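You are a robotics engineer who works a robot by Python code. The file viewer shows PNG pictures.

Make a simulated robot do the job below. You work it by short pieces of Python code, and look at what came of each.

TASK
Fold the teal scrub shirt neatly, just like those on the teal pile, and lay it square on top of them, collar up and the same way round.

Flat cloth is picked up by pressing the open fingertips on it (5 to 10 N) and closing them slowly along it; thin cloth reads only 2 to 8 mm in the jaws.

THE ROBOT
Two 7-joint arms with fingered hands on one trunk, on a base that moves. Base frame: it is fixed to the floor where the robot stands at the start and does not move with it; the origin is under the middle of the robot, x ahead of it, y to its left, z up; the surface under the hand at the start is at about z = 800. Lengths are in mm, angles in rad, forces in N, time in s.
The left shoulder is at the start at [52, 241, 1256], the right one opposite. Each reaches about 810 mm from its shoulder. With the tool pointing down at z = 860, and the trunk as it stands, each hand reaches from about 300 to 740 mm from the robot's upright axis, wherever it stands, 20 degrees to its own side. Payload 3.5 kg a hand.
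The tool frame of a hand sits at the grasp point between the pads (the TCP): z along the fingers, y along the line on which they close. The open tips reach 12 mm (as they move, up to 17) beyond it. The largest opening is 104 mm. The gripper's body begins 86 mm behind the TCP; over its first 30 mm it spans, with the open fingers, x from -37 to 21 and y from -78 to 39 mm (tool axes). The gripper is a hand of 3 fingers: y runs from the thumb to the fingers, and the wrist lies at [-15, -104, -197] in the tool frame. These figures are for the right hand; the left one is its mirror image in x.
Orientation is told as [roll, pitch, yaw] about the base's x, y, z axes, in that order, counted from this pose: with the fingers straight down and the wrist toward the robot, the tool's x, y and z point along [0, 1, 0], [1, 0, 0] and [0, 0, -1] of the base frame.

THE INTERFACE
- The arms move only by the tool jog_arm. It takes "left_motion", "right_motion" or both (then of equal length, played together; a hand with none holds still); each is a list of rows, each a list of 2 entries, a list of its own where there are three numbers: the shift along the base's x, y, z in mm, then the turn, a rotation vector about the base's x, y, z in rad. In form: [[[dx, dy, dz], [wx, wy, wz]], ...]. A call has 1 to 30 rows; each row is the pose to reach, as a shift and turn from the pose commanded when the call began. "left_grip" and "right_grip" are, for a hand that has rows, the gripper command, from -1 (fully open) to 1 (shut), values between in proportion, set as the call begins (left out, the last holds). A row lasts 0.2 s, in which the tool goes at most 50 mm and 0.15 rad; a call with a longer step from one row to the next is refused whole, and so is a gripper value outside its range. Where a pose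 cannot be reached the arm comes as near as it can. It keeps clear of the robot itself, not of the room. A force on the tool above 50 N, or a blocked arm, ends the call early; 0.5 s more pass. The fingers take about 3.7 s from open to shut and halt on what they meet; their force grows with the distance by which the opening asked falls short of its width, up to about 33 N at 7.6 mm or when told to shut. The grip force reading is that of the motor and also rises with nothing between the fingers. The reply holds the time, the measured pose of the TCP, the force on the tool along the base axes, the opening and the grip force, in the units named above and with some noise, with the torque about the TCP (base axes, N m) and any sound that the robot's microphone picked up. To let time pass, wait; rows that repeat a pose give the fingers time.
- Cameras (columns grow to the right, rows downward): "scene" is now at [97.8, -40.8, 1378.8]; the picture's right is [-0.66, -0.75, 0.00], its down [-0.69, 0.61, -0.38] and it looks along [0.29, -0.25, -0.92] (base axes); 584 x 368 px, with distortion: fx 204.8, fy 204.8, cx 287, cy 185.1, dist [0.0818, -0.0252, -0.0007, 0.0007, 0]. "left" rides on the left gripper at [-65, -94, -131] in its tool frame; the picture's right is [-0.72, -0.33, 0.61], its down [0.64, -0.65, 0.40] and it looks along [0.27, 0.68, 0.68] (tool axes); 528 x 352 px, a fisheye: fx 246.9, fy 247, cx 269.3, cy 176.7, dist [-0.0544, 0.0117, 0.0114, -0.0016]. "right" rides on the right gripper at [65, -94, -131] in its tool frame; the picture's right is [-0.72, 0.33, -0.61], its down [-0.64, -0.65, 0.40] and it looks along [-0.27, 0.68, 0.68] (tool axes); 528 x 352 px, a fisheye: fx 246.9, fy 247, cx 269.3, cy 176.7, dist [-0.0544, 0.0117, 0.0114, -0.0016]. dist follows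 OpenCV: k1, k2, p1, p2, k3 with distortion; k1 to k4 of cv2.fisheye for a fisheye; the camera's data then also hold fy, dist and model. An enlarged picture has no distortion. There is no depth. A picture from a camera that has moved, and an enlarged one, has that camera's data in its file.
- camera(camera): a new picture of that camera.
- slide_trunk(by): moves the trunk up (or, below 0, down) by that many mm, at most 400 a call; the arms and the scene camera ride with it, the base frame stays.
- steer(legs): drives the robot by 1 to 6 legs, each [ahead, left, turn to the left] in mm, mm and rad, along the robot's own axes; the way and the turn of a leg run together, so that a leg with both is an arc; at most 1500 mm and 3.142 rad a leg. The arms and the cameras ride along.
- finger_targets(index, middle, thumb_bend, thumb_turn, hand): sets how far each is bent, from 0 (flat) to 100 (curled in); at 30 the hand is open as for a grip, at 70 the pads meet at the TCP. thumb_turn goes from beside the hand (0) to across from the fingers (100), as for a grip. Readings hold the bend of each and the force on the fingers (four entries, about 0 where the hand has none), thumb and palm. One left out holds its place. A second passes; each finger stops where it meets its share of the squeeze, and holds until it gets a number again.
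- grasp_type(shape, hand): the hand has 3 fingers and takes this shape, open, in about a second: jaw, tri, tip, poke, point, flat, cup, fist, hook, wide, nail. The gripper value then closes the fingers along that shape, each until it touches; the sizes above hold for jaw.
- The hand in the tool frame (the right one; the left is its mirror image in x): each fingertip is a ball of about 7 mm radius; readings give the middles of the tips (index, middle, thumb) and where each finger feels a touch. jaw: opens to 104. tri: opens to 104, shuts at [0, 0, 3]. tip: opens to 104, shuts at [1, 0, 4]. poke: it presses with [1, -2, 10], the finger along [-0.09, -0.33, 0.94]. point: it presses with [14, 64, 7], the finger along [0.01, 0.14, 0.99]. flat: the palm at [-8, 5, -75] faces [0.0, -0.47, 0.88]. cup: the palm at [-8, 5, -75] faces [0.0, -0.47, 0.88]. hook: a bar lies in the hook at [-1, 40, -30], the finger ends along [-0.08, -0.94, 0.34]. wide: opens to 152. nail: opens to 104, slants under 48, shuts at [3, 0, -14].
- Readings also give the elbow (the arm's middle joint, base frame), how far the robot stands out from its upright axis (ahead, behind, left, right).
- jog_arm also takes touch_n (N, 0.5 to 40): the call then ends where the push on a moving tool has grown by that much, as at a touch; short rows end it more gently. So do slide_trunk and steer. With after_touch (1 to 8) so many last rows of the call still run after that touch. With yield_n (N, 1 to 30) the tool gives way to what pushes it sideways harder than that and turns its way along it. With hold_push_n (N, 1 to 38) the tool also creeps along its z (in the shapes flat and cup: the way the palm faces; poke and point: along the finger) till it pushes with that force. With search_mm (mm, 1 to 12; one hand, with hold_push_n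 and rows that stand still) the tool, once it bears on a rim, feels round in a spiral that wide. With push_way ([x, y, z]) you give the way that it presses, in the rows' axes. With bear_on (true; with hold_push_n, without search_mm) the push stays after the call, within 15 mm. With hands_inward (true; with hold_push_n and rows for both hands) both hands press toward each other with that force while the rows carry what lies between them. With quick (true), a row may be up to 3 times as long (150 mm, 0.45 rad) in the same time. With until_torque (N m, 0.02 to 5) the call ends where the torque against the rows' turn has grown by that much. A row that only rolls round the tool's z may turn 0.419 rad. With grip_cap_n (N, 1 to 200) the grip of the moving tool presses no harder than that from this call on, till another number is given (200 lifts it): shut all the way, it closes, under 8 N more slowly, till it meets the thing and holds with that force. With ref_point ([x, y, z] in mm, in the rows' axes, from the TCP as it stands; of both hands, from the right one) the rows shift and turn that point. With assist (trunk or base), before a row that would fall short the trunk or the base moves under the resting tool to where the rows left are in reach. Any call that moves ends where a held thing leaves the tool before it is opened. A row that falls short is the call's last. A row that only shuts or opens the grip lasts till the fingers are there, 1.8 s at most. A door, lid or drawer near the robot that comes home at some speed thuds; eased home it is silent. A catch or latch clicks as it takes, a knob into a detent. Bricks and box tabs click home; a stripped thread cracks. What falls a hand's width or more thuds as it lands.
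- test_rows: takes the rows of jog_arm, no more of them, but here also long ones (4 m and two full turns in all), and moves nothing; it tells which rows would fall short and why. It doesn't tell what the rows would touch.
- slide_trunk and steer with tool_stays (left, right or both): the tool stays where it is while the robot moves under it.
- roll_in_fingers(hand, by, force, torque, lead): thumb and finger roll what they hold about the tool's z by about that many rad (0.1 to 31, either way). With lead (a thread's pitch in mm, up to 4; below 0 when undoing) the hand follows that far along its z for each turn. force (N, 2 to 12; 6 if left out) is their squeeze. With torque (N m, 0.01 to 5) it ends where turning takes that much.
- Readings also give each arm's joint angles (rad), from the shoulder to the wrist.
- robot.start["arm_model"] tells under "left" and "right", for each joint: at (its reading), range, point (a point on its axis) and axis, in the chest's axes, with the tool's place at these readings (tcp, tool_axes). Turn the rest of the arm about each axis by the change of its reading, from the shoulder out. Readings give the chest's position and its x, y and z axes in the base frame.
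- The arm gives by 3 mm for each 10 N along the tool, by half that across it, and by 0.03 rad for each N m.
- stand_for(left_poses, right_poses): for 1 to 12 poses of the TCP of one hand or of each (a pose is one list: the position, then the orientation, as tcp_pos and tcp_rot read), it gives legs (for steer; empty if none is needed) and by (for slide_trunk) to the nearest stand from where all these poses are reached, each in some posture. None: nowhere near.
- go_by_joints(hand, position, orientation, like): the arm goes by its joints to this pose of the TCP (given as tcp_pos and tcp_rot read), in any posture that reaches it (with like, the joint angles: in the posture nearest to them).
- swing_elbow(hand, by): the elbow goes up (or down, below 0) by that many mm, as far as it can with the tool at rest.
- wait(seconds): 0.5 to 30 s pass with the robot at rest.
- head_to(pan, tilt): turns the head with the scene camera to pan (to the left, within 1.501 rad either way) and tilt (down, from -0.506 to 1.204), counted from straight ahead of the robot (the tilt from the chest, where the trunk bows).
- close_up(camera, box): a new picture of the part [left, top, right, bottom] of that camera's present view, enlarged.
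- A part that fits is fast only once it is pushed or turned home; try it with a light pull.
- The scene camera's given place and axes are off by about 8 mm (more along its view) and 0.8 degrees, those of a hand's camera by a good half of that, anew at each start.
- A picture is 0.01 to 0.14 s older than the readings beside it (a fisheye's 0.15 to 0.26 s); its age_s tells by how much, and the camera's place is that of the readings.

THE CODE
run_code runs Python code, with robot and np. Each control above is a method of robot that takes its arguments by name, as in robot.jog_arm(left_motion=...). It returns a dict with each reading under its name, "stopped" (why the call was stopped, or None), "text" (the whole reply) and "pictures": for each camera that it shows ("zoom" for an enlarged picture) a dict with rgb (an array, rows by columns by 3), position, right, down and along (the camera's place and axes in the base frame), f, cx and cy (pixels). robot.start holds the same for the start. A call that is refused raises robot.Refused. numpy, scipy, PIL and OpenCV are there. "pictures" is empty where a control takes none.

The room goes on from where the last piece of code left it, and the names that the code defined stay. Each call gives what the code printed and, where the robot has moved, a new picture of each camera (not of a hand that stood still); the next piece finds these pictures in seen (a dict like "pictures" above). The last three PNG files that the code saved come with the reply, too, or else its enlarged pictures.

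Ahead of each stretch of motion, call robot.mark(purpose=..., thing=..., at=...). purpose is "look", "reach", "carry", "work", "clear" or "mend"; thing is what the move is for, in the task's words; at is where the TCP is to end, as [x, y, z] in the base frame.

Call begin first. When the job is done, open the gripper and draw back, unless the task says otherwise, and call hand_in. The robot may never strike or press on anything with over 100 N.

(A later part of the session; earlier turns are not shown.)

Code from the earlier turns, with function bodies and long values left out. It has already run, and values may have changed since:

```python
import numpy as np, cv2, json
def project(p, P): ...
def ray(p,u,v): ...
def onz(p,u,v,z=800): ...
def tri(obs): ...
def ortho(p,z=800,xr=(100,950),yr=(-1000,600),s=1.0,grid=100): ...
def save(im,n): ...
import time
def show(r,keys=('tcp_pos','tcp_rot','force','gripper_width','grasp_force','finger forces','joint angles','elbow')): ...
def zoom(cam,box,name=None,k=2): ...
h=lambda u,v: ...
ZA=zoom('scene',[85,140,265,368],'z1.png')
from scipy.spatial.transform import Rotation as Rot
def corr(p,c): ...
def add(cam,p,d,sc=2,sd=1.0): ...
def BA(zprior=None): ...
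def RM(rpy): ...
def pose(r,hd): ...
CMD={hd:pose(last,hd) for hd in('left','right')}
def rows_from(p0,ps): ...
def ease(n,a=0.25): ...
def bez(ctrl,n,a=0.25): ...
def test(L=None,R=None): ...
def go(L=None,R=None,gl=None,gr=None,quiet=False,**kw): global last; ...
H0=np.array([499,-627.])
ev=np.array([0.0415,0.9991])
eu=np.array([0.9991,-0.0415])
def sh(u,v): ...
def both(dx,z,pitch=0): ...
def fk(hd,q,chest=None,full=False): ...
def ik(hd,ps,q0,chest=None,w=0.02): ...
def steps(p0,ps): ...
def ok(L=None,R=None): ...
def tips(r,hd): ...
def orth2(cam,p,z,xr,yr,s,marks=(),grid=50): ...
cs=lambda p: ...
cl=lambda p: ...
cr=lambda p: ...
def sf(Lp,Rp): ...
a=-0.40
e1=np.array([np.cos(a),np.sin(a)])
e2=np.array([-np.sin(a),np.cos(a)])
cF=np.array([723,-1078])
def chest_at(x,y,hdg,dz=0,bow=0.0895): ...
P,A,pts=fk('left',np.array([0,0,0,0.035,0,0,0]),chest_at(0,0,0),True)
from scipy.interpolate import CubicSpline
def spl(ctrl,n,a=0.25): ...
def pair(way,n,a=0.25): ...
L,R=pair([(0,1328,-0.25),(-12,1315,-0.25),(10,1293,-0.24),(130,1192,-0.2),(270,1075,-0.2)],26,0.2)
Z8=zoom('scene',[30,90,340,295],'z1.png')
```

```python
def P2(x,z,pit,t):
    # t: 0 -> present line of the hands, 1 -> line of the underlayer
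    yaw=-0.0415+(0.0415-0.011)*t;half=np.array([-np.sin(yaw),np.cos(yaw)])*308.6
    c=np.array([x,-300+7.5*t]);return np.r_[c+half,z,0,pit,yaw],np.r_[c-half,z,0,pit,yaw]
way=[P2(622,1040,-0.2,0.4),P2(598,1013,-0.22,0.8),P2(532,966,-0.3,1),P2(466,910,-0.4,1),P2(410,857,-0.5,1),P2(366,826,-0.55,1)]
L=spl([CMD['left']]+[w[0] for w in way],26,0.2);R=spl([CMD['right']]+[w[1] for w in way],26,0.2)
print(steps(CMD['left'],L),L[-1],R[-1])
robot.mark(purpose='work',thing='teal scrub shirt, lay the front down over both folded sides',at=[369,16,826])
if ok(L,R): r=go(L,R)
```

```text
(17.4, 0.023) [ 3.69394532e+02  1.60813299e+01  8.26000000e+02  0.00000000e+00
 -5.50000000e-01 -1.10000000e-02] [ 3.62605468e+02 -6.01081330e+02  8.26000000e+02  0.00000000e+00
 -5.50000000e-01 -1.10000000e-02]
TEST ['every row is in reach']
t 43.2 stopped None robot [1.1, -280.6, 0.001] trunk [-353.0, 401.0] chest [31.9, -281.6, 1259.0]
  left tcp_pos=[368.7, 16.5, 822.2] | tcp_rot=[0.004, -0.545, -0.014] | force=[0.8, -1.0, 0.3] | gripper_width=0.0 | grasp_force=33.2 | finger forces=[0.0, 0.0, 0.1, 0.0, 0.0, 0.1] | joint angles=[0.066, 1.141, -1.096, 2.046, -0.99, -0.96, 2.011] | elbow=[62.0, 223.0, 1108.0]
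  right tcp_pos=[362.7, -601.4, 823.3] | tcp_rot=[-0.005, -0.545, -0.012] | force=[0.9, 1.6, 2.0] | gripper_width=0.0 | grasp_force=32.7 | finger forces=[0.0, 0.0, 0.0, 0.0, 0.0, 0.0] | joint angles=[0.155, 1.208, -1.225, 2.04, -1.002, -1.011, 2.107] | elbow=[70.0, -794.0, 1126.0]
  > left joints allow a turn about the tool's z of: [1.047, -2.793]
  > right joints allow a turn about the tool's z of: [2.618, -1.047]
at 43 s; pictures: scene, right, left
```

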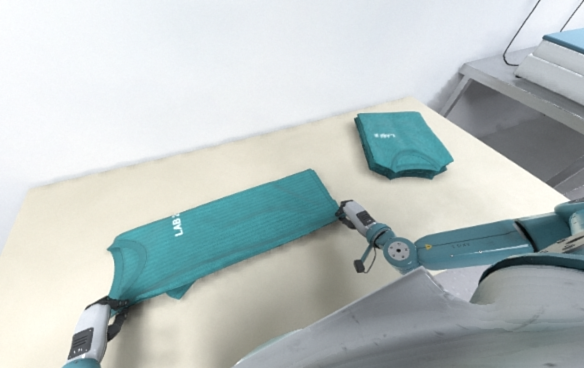

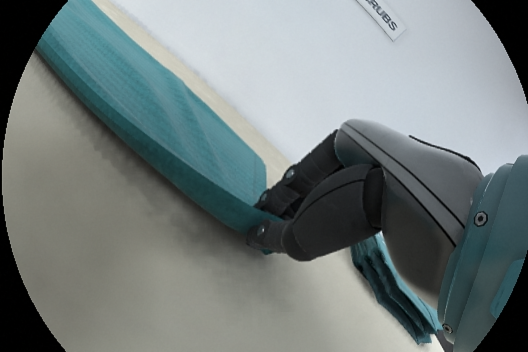

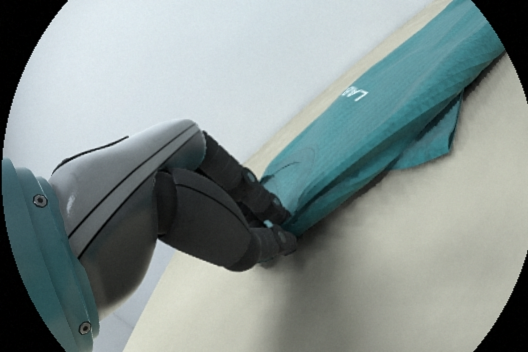

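```python
S9=seen['scene'];L9=seen['left'];R9=seen['right']
Z9=zoom('scene',[70,140,370,330],'z1.png')
save(orth2('scene',Z9,812,(250,700),(-720,150),1.5,[],50),'o1.png')
save(cv2.resize(np.hstack([L9['rgb'][:,200:],R9['rgb'][:,:340]]),None,fx=2.2,fy=2.2,interpolation=cv2.INTER_CUBIC),'z3.png')
```

```text
at 43 s; pictures: z1.png, o1.png, z3.png
```

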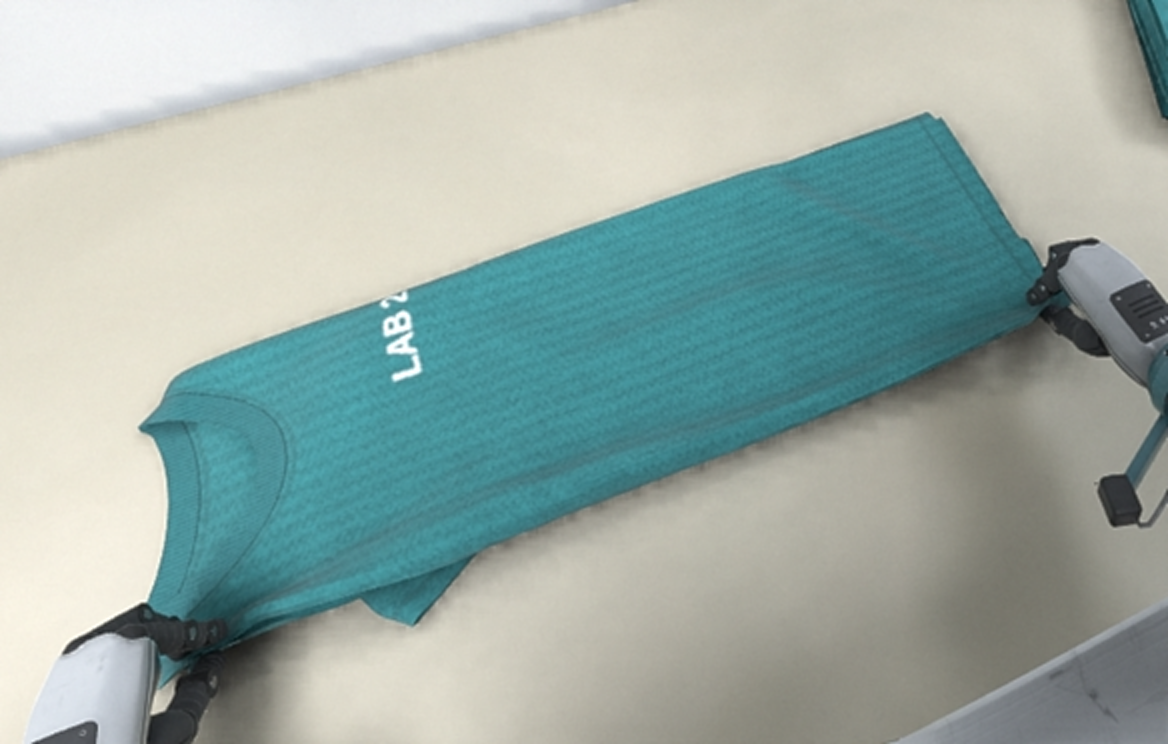

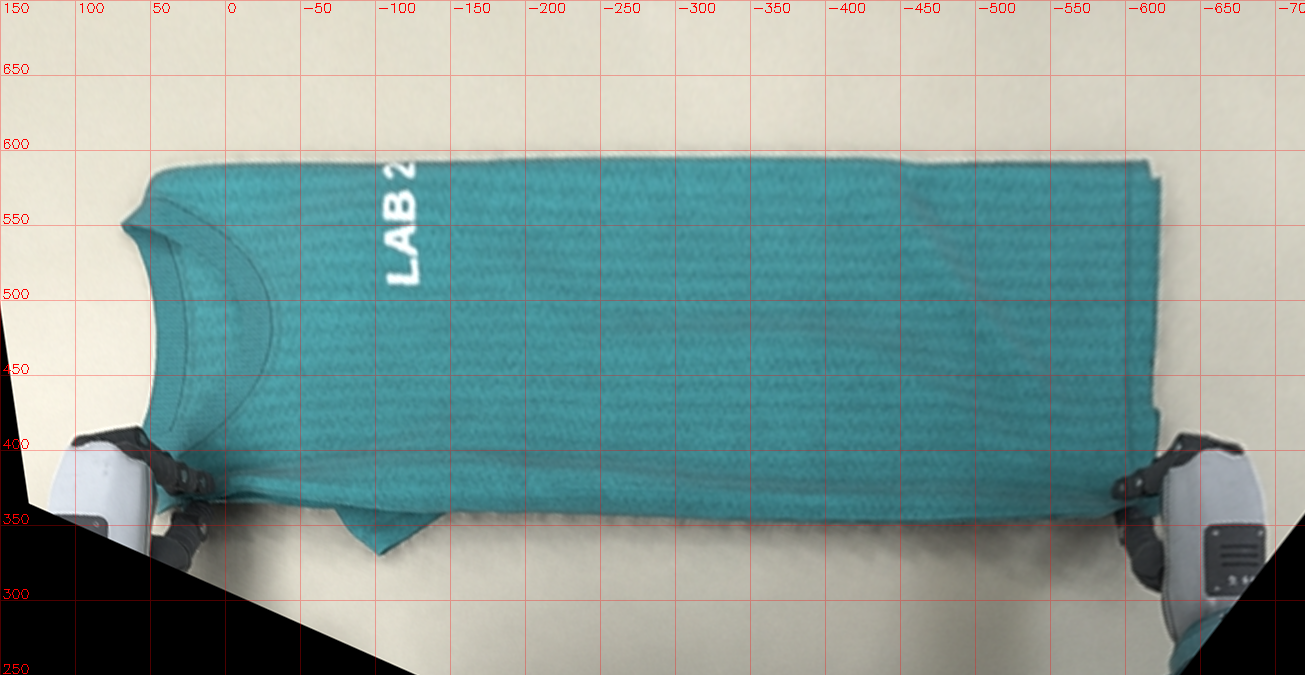

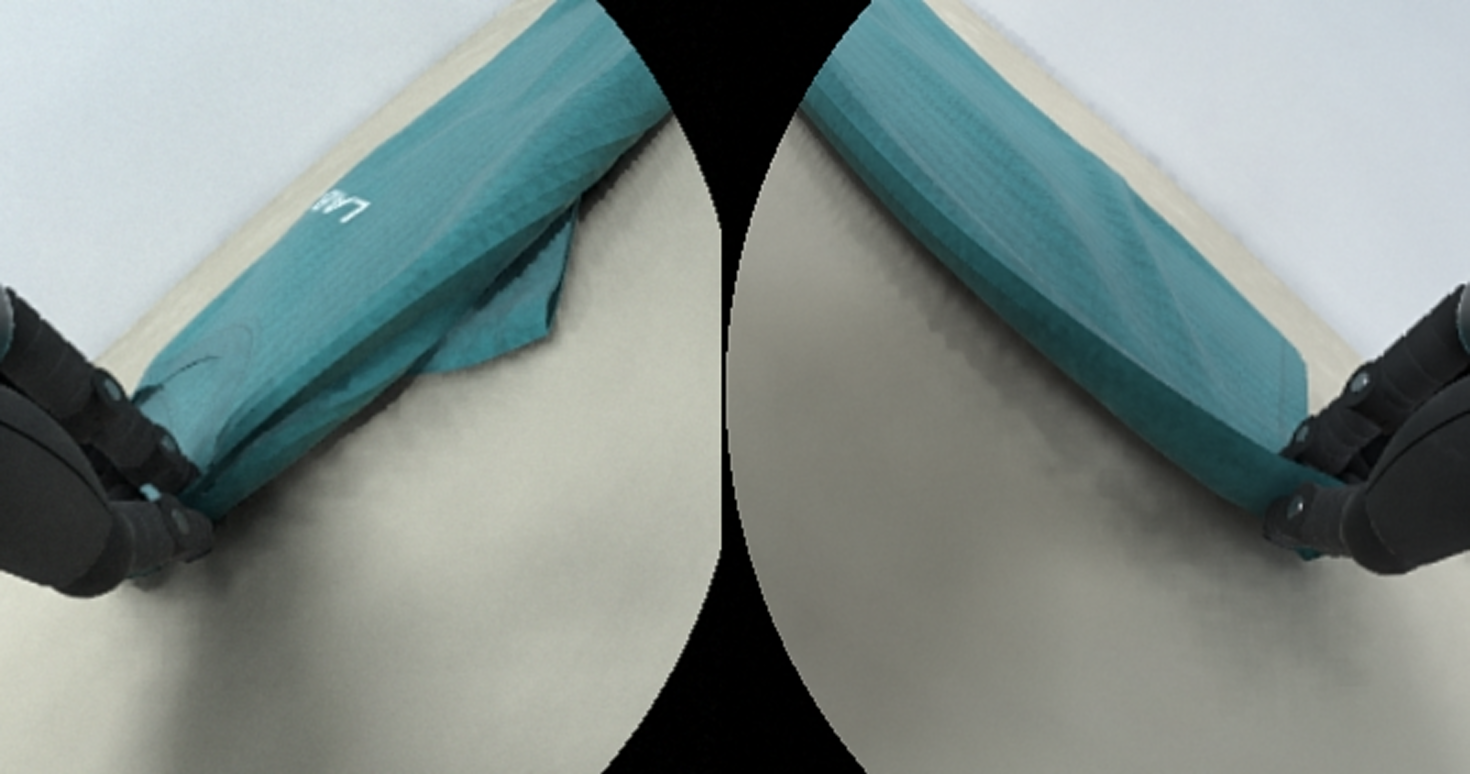

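```python
src='''
import numpy as np
def width(u):
    a=np.abs(u)
    return np.interp(a,[0,138,240,250,295,384],[680,668,625,225,180,15])/680
class Sim2:
    def __init__(s,par,uA,wA,uB=None,wB=None,ds=10.):
        s.par=np.array(par,float);s.B=len(par);s.ds=ds
        s.nA=len(uA);s.nB=0 if uB is None else len(uB);s.N=s.nA+s.nB
        s.u=np.r_[uA,uB] if s.nB else uA
        s.w=np.r_[wA,wB] if s.nB else wA
        s.seg=np.ones(s.N-1);
        if s.nB: s.seg[s.nA-1]=0
        s.bend=s.seg[:-1]*s.seg[1:]
        s.x=np.zeros((s.B,s.N,2));s.v=np.zeros_like(s.x);s.th=3.0
        I=np.arange(s.N);D=np.abs(I[:,None]-(I[None,:-1]+0.5))<2.6
        ch=(I>=s.nA);D&=(ch[:,None]==ch[None,:-1]);D|=(s.seg==0)[None,:];s.excl=D
    def pin(s,p):
        x,z,pit=p;d=np.array([-np.sin(pit),-np.cos(pit)]);n=np.array([-d[1],d[0]])
        P=np.array([x,z]);out={0:P+n*2,1:P+n*2+d*s.ds}
        if s.nB: out[s.nA]=P-n*2;out[s.nA+1]=P-n*2+d*s.ds
        return out
    def hang(s,p):
        o=s.pin((p[0],p[1],0))
        s.x[:,:s.nA]=o[0]+np.outer(np.arange(s.nA),[0,-s.ds])
        if s.nB: s.x[:,s.nA:]=o[s.nA]+np.outer(np.arange(s.nB),[0,-s.ds])
        s.p=np.array([p[0],p[1],0.])
    def run(s,path,dtrow=0.2,dt=2.5e-4,rec=None):
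        g=9810.;c=s.par[:,0,None];mt=s.par[:,1,None];mc=s.par[:,2,None];ds=s.ds
        m=s.w*ds;wi=np.minimum(s.w[:-1],s.w[1:]);ks=g*4e4*wi*s.seg/ds
        kb=g*c**3*(np.minimum(wi[:-1],wi[1:])*s.bend)/ds**3
        bi=np.arange(s.B)[:,None];n=int(dtrow/dt);off=bi*s.N
        for tgt in path:
            p0=s.p.copy();tgt=np.array(tgt,float)
            for k in range(n):
                x=s.x;v=s.v
                e=x[:,1:]-x[:,:-1];l=np.sqrt((e*e).sum(-1))+1e-9;t=e/l[...,None]
                dv=v[:,1:]-v[:,:-1]
                f=(ks*((l-ds)+2e-4*(dv*t).sum(-1)))[...,None]*t
                F=np.zeros_like(x);F[:,:-1]+=f;F[:,1:]-=f
                b=kb[...,None]*((e[:,1:]-e[:,:-1])+2e-3*(dv[:,1:]-dv[:,:-1]))
                F[:,:-2]-=b;F[:,1:-1]+=2*b;F[:,2:]-=b
                F[...,1]-=m*g;F-=4*m[:,None]*v
                if k%40==0:
                    d=x[:,:,None]-x[:,None,:-1];a=np.clip((d*t[:,None]).sum(-1),0,ds)
                    dd=((d-a[...,None]*t[:,None])**2).sum(-1);dd[:,s.excl]=1e9;J=dd.argmin(-1);valid=dd.min(-1)<100
                d=x-x[bi,J];tj=t[bi,J];a=np.clip((d*tj).sum(-1)/ds,0,1)
                r=d-a[...,None]*e[bi,J];dist=np.sqrt((r*r).sum(-1))+1e-9;nn=r/dist[...,None]
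                mm=np.minimum(m,np.minimum(m[J],m[J+1]))
                vr=v-(v[bi,J]*(1-a)[...,None]+v[bi,J+1]*a[...,None]);vn=(vr*nn).sum(-1)
                Nn=np.maximum(0,(s.th-dist)*2e5*mm-200*mm*vn)*(dist<s.th)*valid
                tt=np.stack([-nn[...,1],nn[...,0]],-1);vt=(vr*tt).sum(-1)
                ft=-np.clip(vt*mm/dt*0.25,-mc*Nn,mc*Nn)
                fc=Nn[...,None]*nn+ft[...,None]*tt;F+=fc
                for q in(0,1):
                    F[...,q]-=(np.bincount((J+off).ravel(),(fc[...,q]*(1-a)).ravel(),s.B*s.N)+np.bincount((J+1+off).ravel(),(fc[...,q]*a).ravel(),s.B*s.N)).reshape(s.B,s.N)
                v=v+F/m[:,None]*dt
                dn=np.maximum(0,(803-x[...,1])/dt*0.5-v[...,1])*(x[...,1]+v[...,1]*dt<803)
                v[...,1]+=dn;v[...,0]-=np.clip(v[...,0],-mt*dn,mt*dn)
                s.p=p0+(tgt-p0)*(k+1)/n
                for i,P in s.pin(s.p).items(): v[:,i]=(P-x[:,i])/dt
                s.v=v;s.x=x+v*dt
            if rec is not None: rec.append(s.x.copy())
'''
exec(src)
import copy
def draw(states,par,xr=(250,720),zr=(795,1110),sc=0.75,cols=4,nA=None):
    ims=[]
    for b in range(len(par)):
        im=np.full((int((zr[1]-zr[0])*sc),int((xr[1]-xr[0])*sc),3),255,np.uint8)
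        for xg in range(int(np.ceil(xr[0]/50))*50,xr[1],50): cv2.line(im,(int((xg-xr[0])*sc),0),(int((xg-xr[0])*sc),im.shape[0]),(200,200,200) if xg%100==0 else (238,238,238),1)
        for j,X in enumerate(states):
            q=np.stack([(X[b,:,0]-xr[0])*sc,(zr[1]-X[b,:,1])*sc],-1).round().astype(np.int32)
            f=j/max(1,len(states)-1)
            cv2.polylines(im,[q[:nA]],False,(int(255*f),0,int(255*(1-f))),1,cv2.LINE_AA)
            if nA<len(q): cv2.polylines(im,[q[nA:]],False,(int(150*f),170,0),1,cv2.LINE_AA)
        cv2.putText(im,str(list(map(float,par[b]))),(3,14),0,0.45,(0,0,0),1);im[-1]=0;im[:,-1]=0;ims.append(im)
    while len(ims)%cols: ims.append(np.zeros_like(ims[0]))
    return np.vstack([np.hstack(ims[i:i+cols]) for i in range(0,len(ims),cols)])
path2=np.c_[(L[:,0]+R[:,0])/2,L[:,2]-3,L[:,4]]
x1=np.array([428,419,407,391,376,386,401,416,431,446,461,476,491,506,521,535,550,565,580,595,610,625,638,647,654,657])-12.5
z1=np.array([1330,1331,1331,1329,1318,1302,1290,1278,1266,1253,1240,1228,1215,1202,1189,1177,1164,1152,1139,1126,1114,1102,1091,1084,1078,1075])-4
path1=np.c_[x1,z1,np.full(26,-0.2)][4:]
uA=np.arange(-114,387,10.);uB=np.arange(-162,-385,-10.)
par=[(c,mt,mc) for c in(22,32) for mt in(0.2,0.5) for mc in(0.3,0.6,1.0)]
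t0=time.time()
sm=Sim2(par,uA,width(uA),uB,width(uB));sm.hang((364,1320));sm.run(path1);sm.run([path1[-1]]*2);sA=copy.deepcopy(sm)
print(time.time()-t0,sm.x[:,sm.nA-1,0].round(),sm.x[:,36,0].round())
```

```text
7.8032636642456055 [370. 370. 370. 367. 367. 367. 802. 802. 802. 373. 373. 373.] [510. 510. 510. 507. 507. 507. 662. 662. 662. 493. 493. 493.]
at 43 s; pictures: none, as the robot has not moved
```

```python
t0=time.time();rec=[sm.x.copy()];sm.run(path2,rec=rec);sm.run([path2[-1]]*2,rec=rec);sB=copy.deepcopy(sm)
print(time.time()-t0)
for b,p in enumerate(par): print(p,[int(X[b,36,0]) for X in rec[::3]],'fold x',sm.x[b,:sm.nA,0].max().round(),'u',uA[sm.x[b,:sm.nA,0].argmax()],'h',(sm.x[b,15:30,1].max()-803).round())
save(draw(rec[::4],par,nA=sm.nA,cols=3,sc=0.9),'s1.png')
```

```text
8.952437162399292
(22, 0.2, 0.3) [509, 509, 509, 509, 509, 509, 509, 494, 485, 485] fold x 598.0 u 126.0 h 17.0
(22, 0.2, 0.6) [509, 509, 509, 509, 509, 509, 509, 494, 483, 480] fold x 601.0 u 126.0 h 6.0
(22, 0.2, 1.0) [509, 509, 509, 509, 509, 509, 509, 494, 482, 480] fold x 600.0 u 126.0 h 6.0
(22, 0.5, 0.3) [507, 507, 507, 507, 507, 507, 507, 507, 507, 507] fold x 608.0 u 136.0 h 17.0
(22, 0.5, 0.6) [507, 507, 507, 507, 507, 507, 507, 506, 506, 506] fold x 608.0 u 136.0 h 17.0
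(22, 0.5, 1.0) [507, 507, 507, 507, 507, 507, 507, 506, 506, 506] fold x 608.0 u 136.0 h 17.0
(32, 0.2, 0.3) [661, 661, 661, 661, 661, 661, 661, 661, 661, 663] fold x 803.0 u 386.0 h 0.0
(32, 0.2, 0.6) [661, 661, 661, 661, 661, 661, 661, 661, 645, 641] fold x 781.0 u 386.0 h 0.0
(32, 0.2, 1.0) [661, 661, 661, 661, 661, 661, 661, 662, 635, 609] fold x 749.0 u 386.0 h 0.0
(32, 0.5, 0.3) [492, 492, 492, 492, 492, 492, 492, 492, 492, 492] fold x 598.0 u 136.0 h 27.0
(32, 0.5, 0.6) [492, 492, 492, 492, 492, 492, 492, 492, 492, 492] fold x 598.0 u 136.0 h 27.0
(32, 0.5, 1.0) [492, 492, 492, 492, 492, 492, 492, 492, 492, 492] fold x 598.0 u 136.0 h 27.0
at 43 s; pictures: s1.png
```

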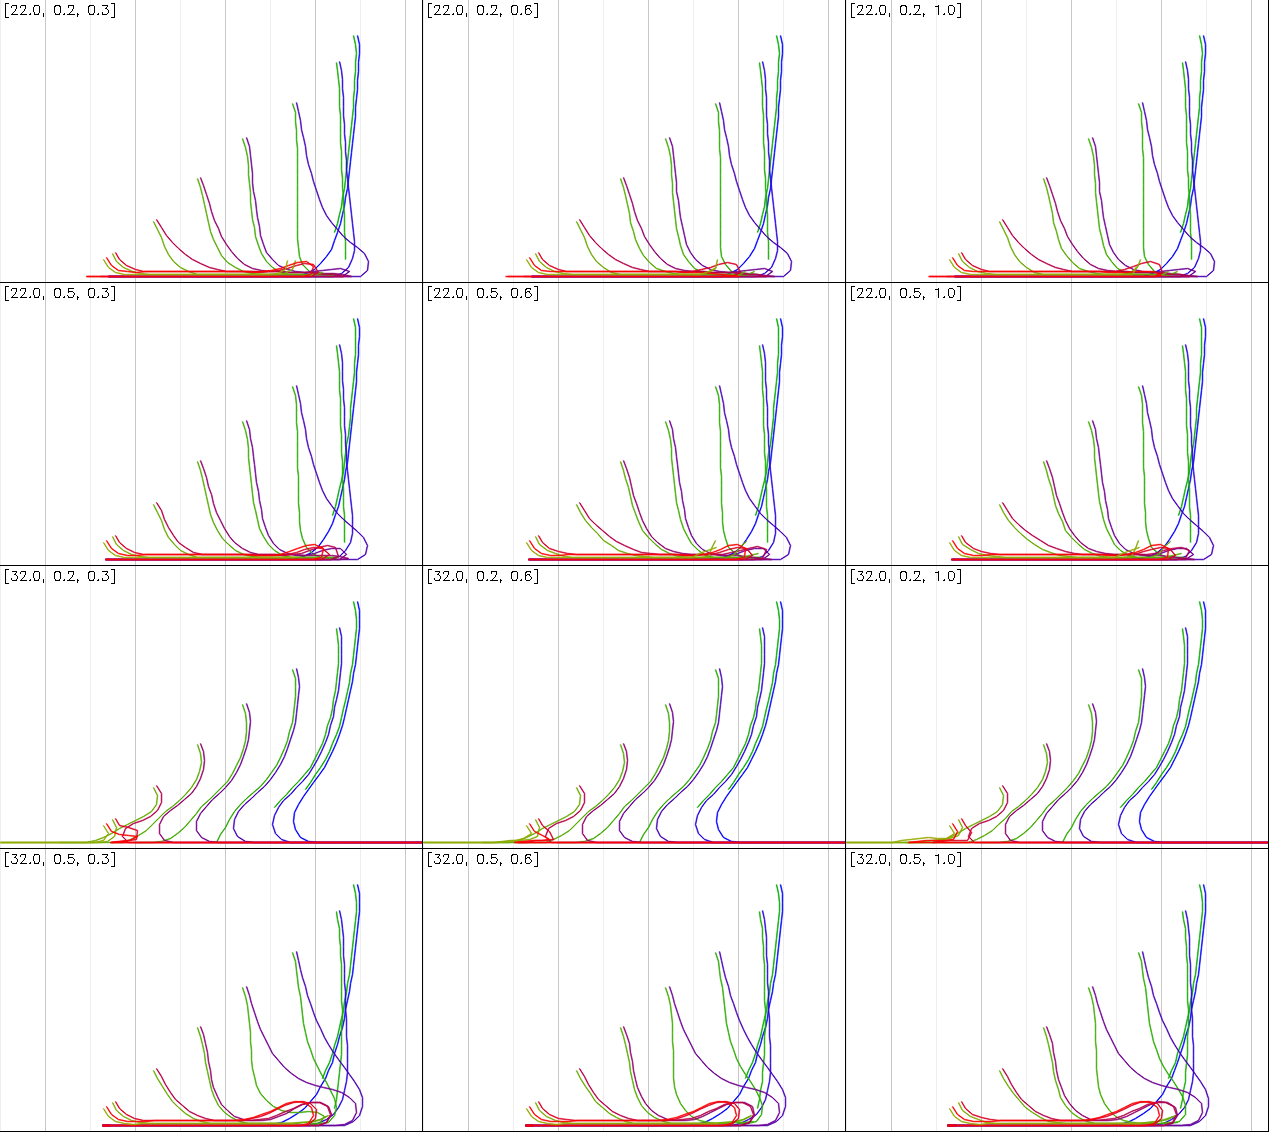

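```python
Za=zoom('scene',[290,160,360,230],'z1.png')
Zb=zoom('left',[320,60,400,130],'z2.png')
Zc=zoom('scene',[95,195,205,310],'z3.png')
```

```text
at 43 s; pictures: z1.png, z2.png, z3.png
```

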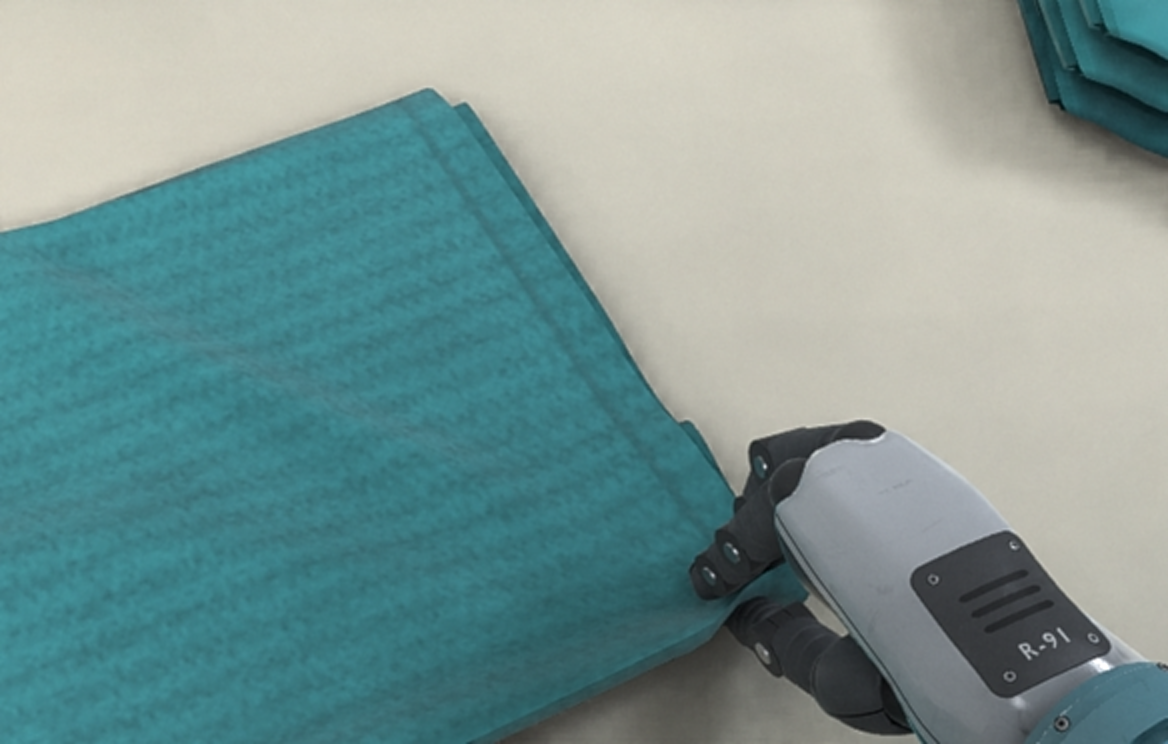

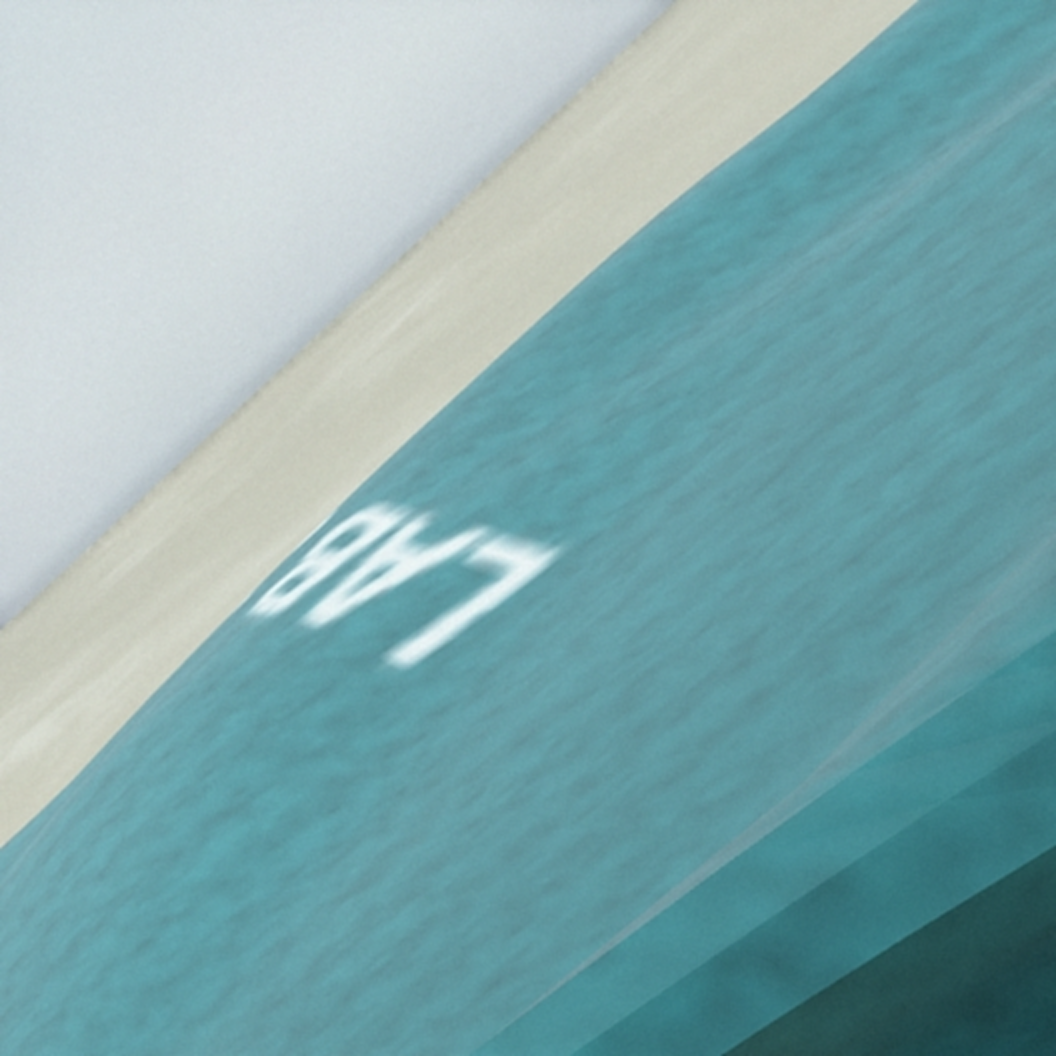

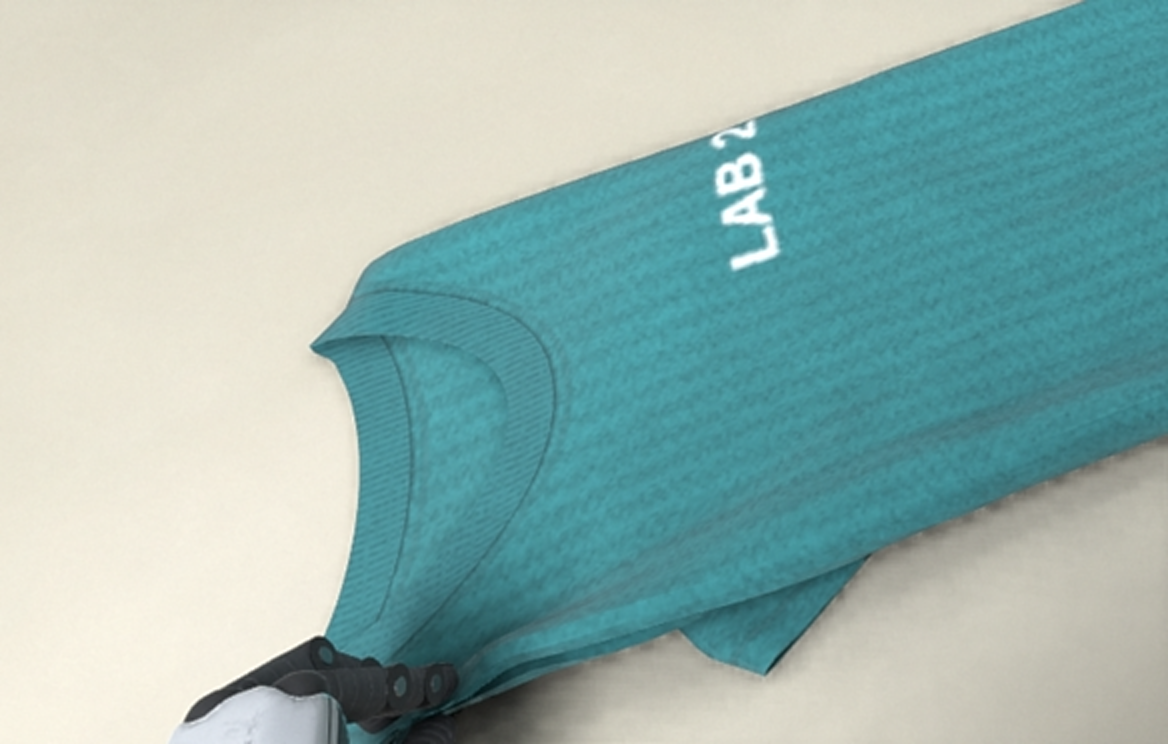

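```python
for n,a,b in(('Ltop',(735,264),(402,660)),('Lbot',(775,257),(552,548)),('Atop',(725,213),(318,622)),('Btop',(720,188),(268,612))):
    X,res=tri([(cs(Zc),*h(*a)),(cl(Zb),*h(*b))]);print(n,X.round(1),np.round(res,1))
print('sleeve tip',onz(cs(Zc),*h(767,675),802).round())
print('hem far fold',tri([(cs(Za),*h(432,90)),(cr(R9),(1300-722)/2.2,352/2.2)]))
for z in(803,812,820): print(z,onz(cs(Za),*h(465,105),z).round(),onz(cs(Za),*h(688,421),z).round(),onz(cs(Za),*h(632,358),z).round())
# logo in the flat shirt
for n,a in(('Ltop',(584,290)),('Lbot',(603,287)),('2end',(588,220))):
    p=onz(cs(ZA),*h(*a),803.5)[:2]-H0;print(n,round(p@eu),round(p@ev))
par=[(c,mt,mc) for c in(20,24) for mt in(0.15,0.22,0.3) for mc in(0.5,1.0)]
sm=Sim2(par,uA,width(uA),uB,width(uB));sm.hang((364,1320));sm.run(path1);sm.run([path1[-1]]*2);sA=copy.deepcopy(sm)
rec=[sm.x.copy()];sm.run(path2,rec=rec);sm.run([path2[-1]]*2,rec=rec);sB=copy.deepcopy(sm)
for b,p in enumerate(par): print(p,[int(X[b,36,0]) for X in rec[::3]],'fold x',sm.x[b,:sm.nA,0].max().round(),'u',uA[sm.x[b,:sm.nA,0].argmax()],'h',(sm.x[b,15:30,1].max()-803).round(),'u=26',sm.x[b,14].round())
```

```text
Ltop [ 512.3 -110.3  814. ] [0.1 0.1]
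Lbot [ 508.3 -128.2  813.5] [0.4 0.4]
Atop [ 537.9 -110.7  818.8] [0.3 0.3]
Btop [ 551.3 -110.   821.2] [0.3 0.3]
sleeve tip [ 332. -100.  802.]
hem far fold (array([ 597.55430405, -622.2577018 ,  804.48250496]), [np.float64(2.9180779823995566), np.float64(2.918077982399425)])
803 [ 587. -627.  803.] [ 431. -627.  803.] [ 461. -624.  803.]
812 [ 580. -623.  812.] [ 426. -623.  812.] [ 456. -619.  812.]
820 [ 573. -619.  820.] [ 422. -618.  820.] [ 451. -615.  820.]
Ltop 26 512
Lbot 22 495
2end 108 503
(20, 0.15, 0.5) [625, 626, 626, 626, 624, 617, 606, 592, 569, 560] fold x 700.0 u 386.0 h 8.0 u=26 [501. 808.]
(20, 0.15, 1.0) [625, 626, 626, 626, 624, 617, 606, 592, 570, 560] fold x 701.0 u 386.0 h 8.0 u=26 [501. 808.]
(20, 0.22, 0.5) [524, 524, 524, 524, 523, 522, 512, 497, 490, 485] fold x 598.0 u 126.0 h 15.0 u=26 [500. 809.]
(20, 0.22, 1.0) [523, 524, 524, 524, 523, 522, 512, 497, 491, 480] fold x 600.0 u 126.0 h 6.0 u=26 [500. 809.]
(20, 0.3, 0.5) [501, 501, 501, 501, 501, 501, 493, 488, 482, 482] fold x 602.0 u 126.0 h 6.0 u=26 [502. 809.]
(20, 0.3, 1.0) [501, 501, 501, 501, 501, 501, 493, 487, 481, 481] fold x 601.0 u 126.0 h 6.0 u=26 [501. 809.]
(24, 0.15, 0.5) [514, 514, 514, 514, 514, 514, 514, 513, 498, 495] fold x 603.0 u 136.0 h 18.0 u=26 [501. 809.]
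(24, 0.15, 1.0) [514, 514, 514, 514, 514, 514, 514, 512, 497, 493] fold x 602.0 u 136.0 h 18.0 u=26 [501. 809.]
(24, 0.22, 0.5) [507, 507, 507, 507, 507, 507, 507, 507, 500, 499] fold x 605.0 u 136.0 h 19.0 u=26 [501. 809.]
(24, 0.22, 1.0) [507, 507, 507, 507, 507, 507, 507, 507, 494, 492] fold x 601.0 u 136.0 h 19.0 u=26 [501. 809.]
(24, 0.3, 0.5) [500, 500, 500, 500, 500, 500, 500, 500, 500, 500] fold x 606.0 u 136.0 h 19.0 u=26 [501. 809.]
(24, 0.3, 1.0) [500, 500, 500, 500, 500, 500, 500, 500, 492, 492] fold x 601.0 u 136.0 h 19.0 u=26 [501. 809.]
at 43 s; pictures: none, as the robot has not moved
```

```python
def sp3(way,n,a=0.2):
    c=np.array([[w[0],0,w[1],0,w[2],0] for w in way]);q=spl(c,n,a);return q[:,[0,2,4]]
def foldu(s):
    out=[]
    for b in range(s.B):
        x=s.x[b,:s.nA,0];out.append(round(float(uA[0]+10*(np.abs(np.diff(x[:x.argmax()+1])).size)+ (lambda i:0 if i in(0,s.nA-1) else 5*(x[i-1]-x[i+1])/(x[i-1]-2*x[i]+x[i+1]))(x.argmax()))))
    return out
par=[(20,0.22,0.5),(20,0.3,1.0),(22,0.2,0.6),(24,0.15,1.0),(24,0.22,1.0),(24,0.3,1.0)]
sm=Sim2(par,uA,width(uA),uB,width(uB));sm.hang((364,1312));sm.run(path1[1:]-[0,6,0]);sm.run([path1[-1]-[0,6,0]]*2)
print('edge',sm.x[:,36,0].round())
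sm.run(path2-np.outer(np.linspace(1,0,26),[-0,6,0])+np.outer(np.linspace(0,1,26),[8,0,0]));sB=copy.deepcopy(sm);print('old',foldu(sm),sm.x[:,36,0].round())
o=np.array([30,-6,0])   # the model's edge ended about 25-30 further out than the real one
up=sp3([tuple(sm.p),np.array((425,900,-0.45))+o,np.array((495,985,-0.3))+o,np.array((548,1048,-0.22))+o],14)
dn=sp3([up[-1],np.array((510,1028,-0.24))+o,np.array((462,994,-0.3))+o,np.array((405,938,-0.4))+o,np.array((352,877,-0.5))+o,np.array((310,832,-0.55))+o],20)
rec=[sm.x.copy()];sm.run(up,rec=rec);sm.run([up[-1]]*2);sC=copy.deepcopy(sm);print('up',sm.x[:,36,0].round());a=draw(rec[::2],par,nA=sm.nA,cols=3,sc=0.9)
rec=[sm.x.copy()];sm.run(dn,rec=rec);print('new',foldu(sm),sm.x[:,36,0].round());save(np.vstack([a,draw(rec[::4],par,nA=sm.nA,cols=3,sc=0.9)]),'s1.png')
```

```text
edge [502. 495. 501. 671. 501. 494.]
old [116, 122, 386, 386, 126, 126] [470. 479. 499. 671. 486. 486.]
up [474. 479. 561. 679. 488. 486.]
new [126, 136, 386, 386, 144, 144] [456. 473. 452. 693. 488. 486.]
at 43 s; pictures: s1.png
```

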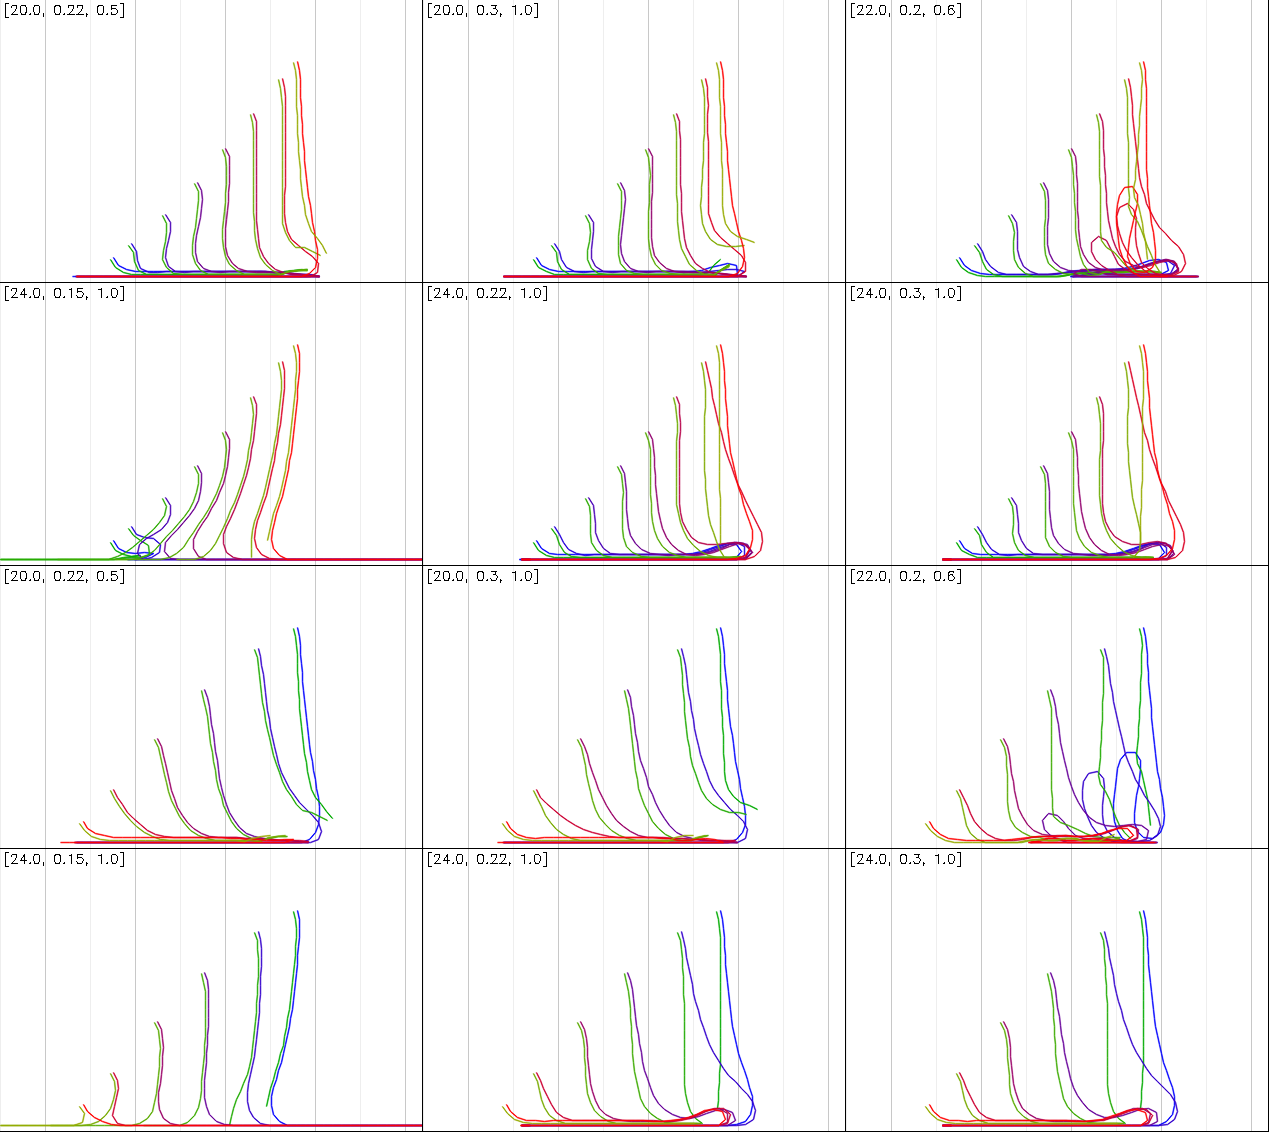

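```python
robot.mark(purpose='mend',thing='teal scrub shirt, far fold lies too far in: peel up and lay it again',at=[548,16,1053])
way=[P2(425,905,-0.42,1),P2(492,988,-0.3,1),P2(545,1053,-0.22,1)]
L=spl([CMD['left']]+[w[0] for w in way],15,0.25);R=spl([CMD['right']]+[w[1] for w in way],15,0.25)
print(steps(CMD['left'],L))
if ok(L,R): r=go(L,R)
Z10=zoom('scene',[30,110,360,320],'z1.png')
save(orth2('scene',Z10,803,(250,700),(-720,150),1.5,[],50),'o1.png')
```

```text
(23.7, 0.031)
TEST ['every row is in reach']
t 46.7 stopped None robot [1.1, -280.6, 0.001] trunk [-353.0, 401.0] chest [32.1, -281.6, 1258.7]
  left tcp_pos=[547.7, 16.4, 1049.1] | tcp_rot=[0.0, -0.22, -0.009] | force=[0.4, -1.7, -0.7] | gripper_width=0.0 | grasp_force=32.7 | finger forces=[0.0, 0.0, 0.1, 0.0, 0.0, 0.0] | joint angles=[1.03, 1.079, -0.927, 2.009, 0.698, -1.157, 0.888] | elbow=[194.0, 214.0, 1175.0]
  right tcp_pos=[541.7, -601.5, 1050.4] | tcp_rot=[-0.003, -0.22, -0.01] | force=[-0.2, 1.8, 0.1] | gripper_width=0.0 | grasp_force=33.0 | finger forces=[0.0, 0.0, 0.0, 0.0, 0.0, 0.0] | joint angles=[1.059, 1.154, -0.974, 2.014, 0.728, -1.11, 0.902] | elbow=[180.0, -788.0, 1189.0]
  > left joints allow a turn about the tool's z of: [3.491, -2.269]
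  > right joints allow a turn about the tool's z of: [2.269, -3.491]
at 47 s; pictures: scene, right, left, z1.png, o1.png
```

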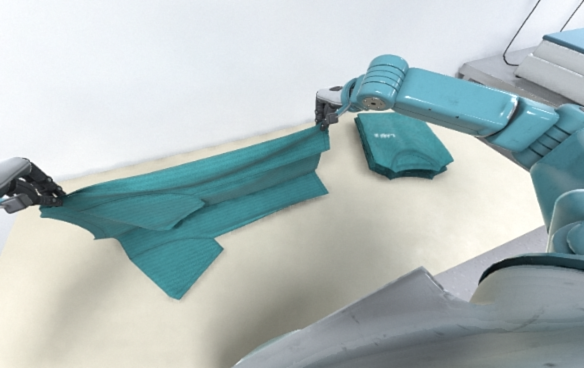

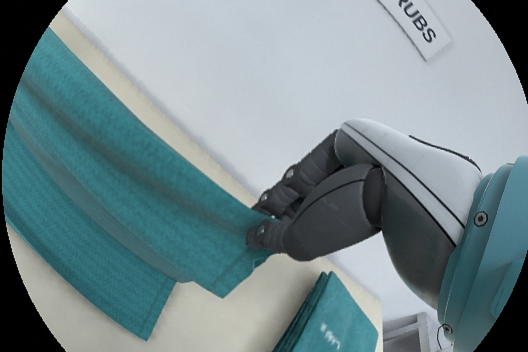

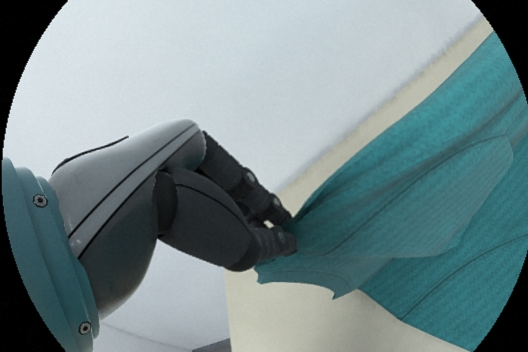

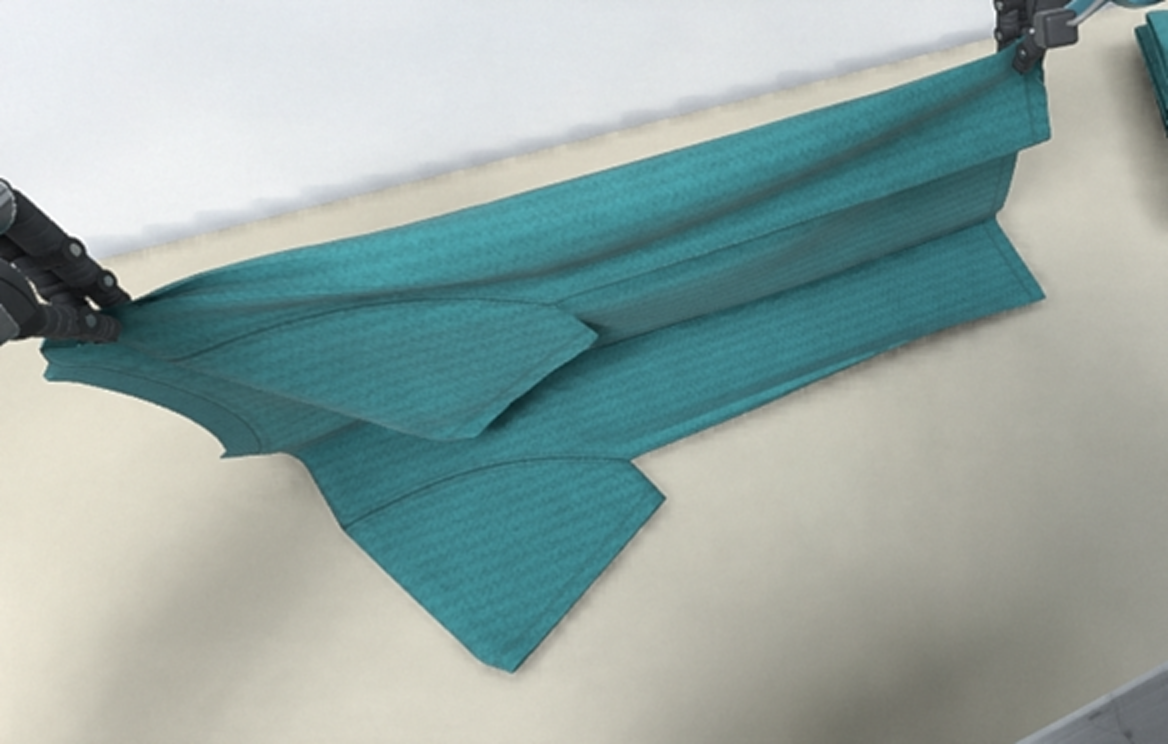

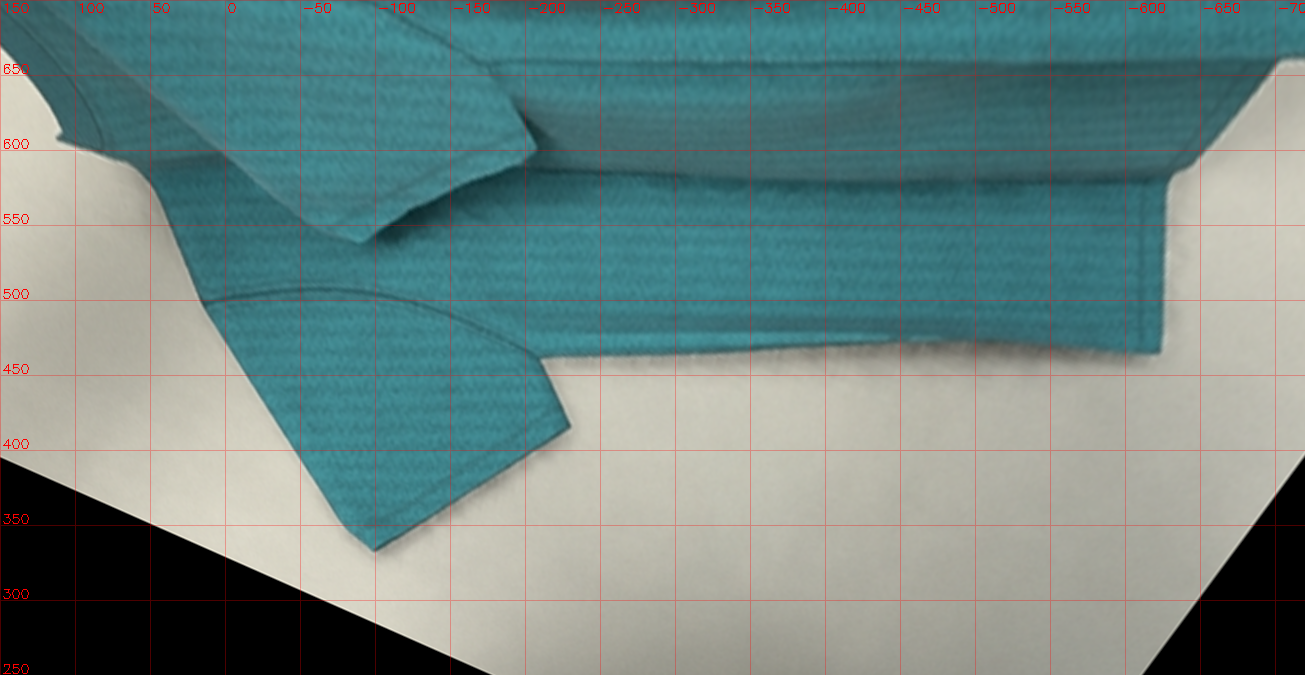

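```python
S10=seen['scene'];R10=seen['right'];L10=seen['left']
def ony(p,y,xr,zr,s=3):
    xs=np.arange(xr[0],xr[1],1/s);zs=np.arange(zr[1],zr[0],-1/s);X,Z=np.meshgrid(xs,zs)
    uv=project(p,np.stack([X,np.full_like(X,y),Z],-1)).astype(np.float32)
    im=np.ascontiguousarray(cv2.remap(p['rgb'],uv[...,0],uv[...,1],cv2.INTER_CUBIC));ov=im.copy()
    for x in range(int(np.ceil(xr[0]/50))*50,xr[1],50): cv2.line(ov,(int((x-xr[0])*s),0),(int((x-xr[0])*s),im.shape[0]),(255,0,0),1);cv2.putText(im,str(x),(int((x-xr[0])*s)+2,12),0,0.45,(255,0,0),1)
    for z in range(int(np.ceil(zr[0]/50))*50,zr[1],50): cv2.line(ov,(0,int((zr[1]-z)*s)),(im.shape[1],int((zr[1]-z)*s)),(255,0,0),1);cv2.putText(im,str(z),(2,int((zr[1]-z)*s)-2),0,0.45,(255,0,0),1)
    return cv2.addWeighted(ov,0.4,im,0.6,0)
Zh=zoom('scene',[280,110,370,210],'z1.png')
save(np.hstack([ony(cs(Zh),-627,(440,640),(780,1070)),ony(cr(R10),-627,(440,640),(780,1070))]),'o1.png')
```

```text
at 48 s; pictures: z1.png, o1.png
```

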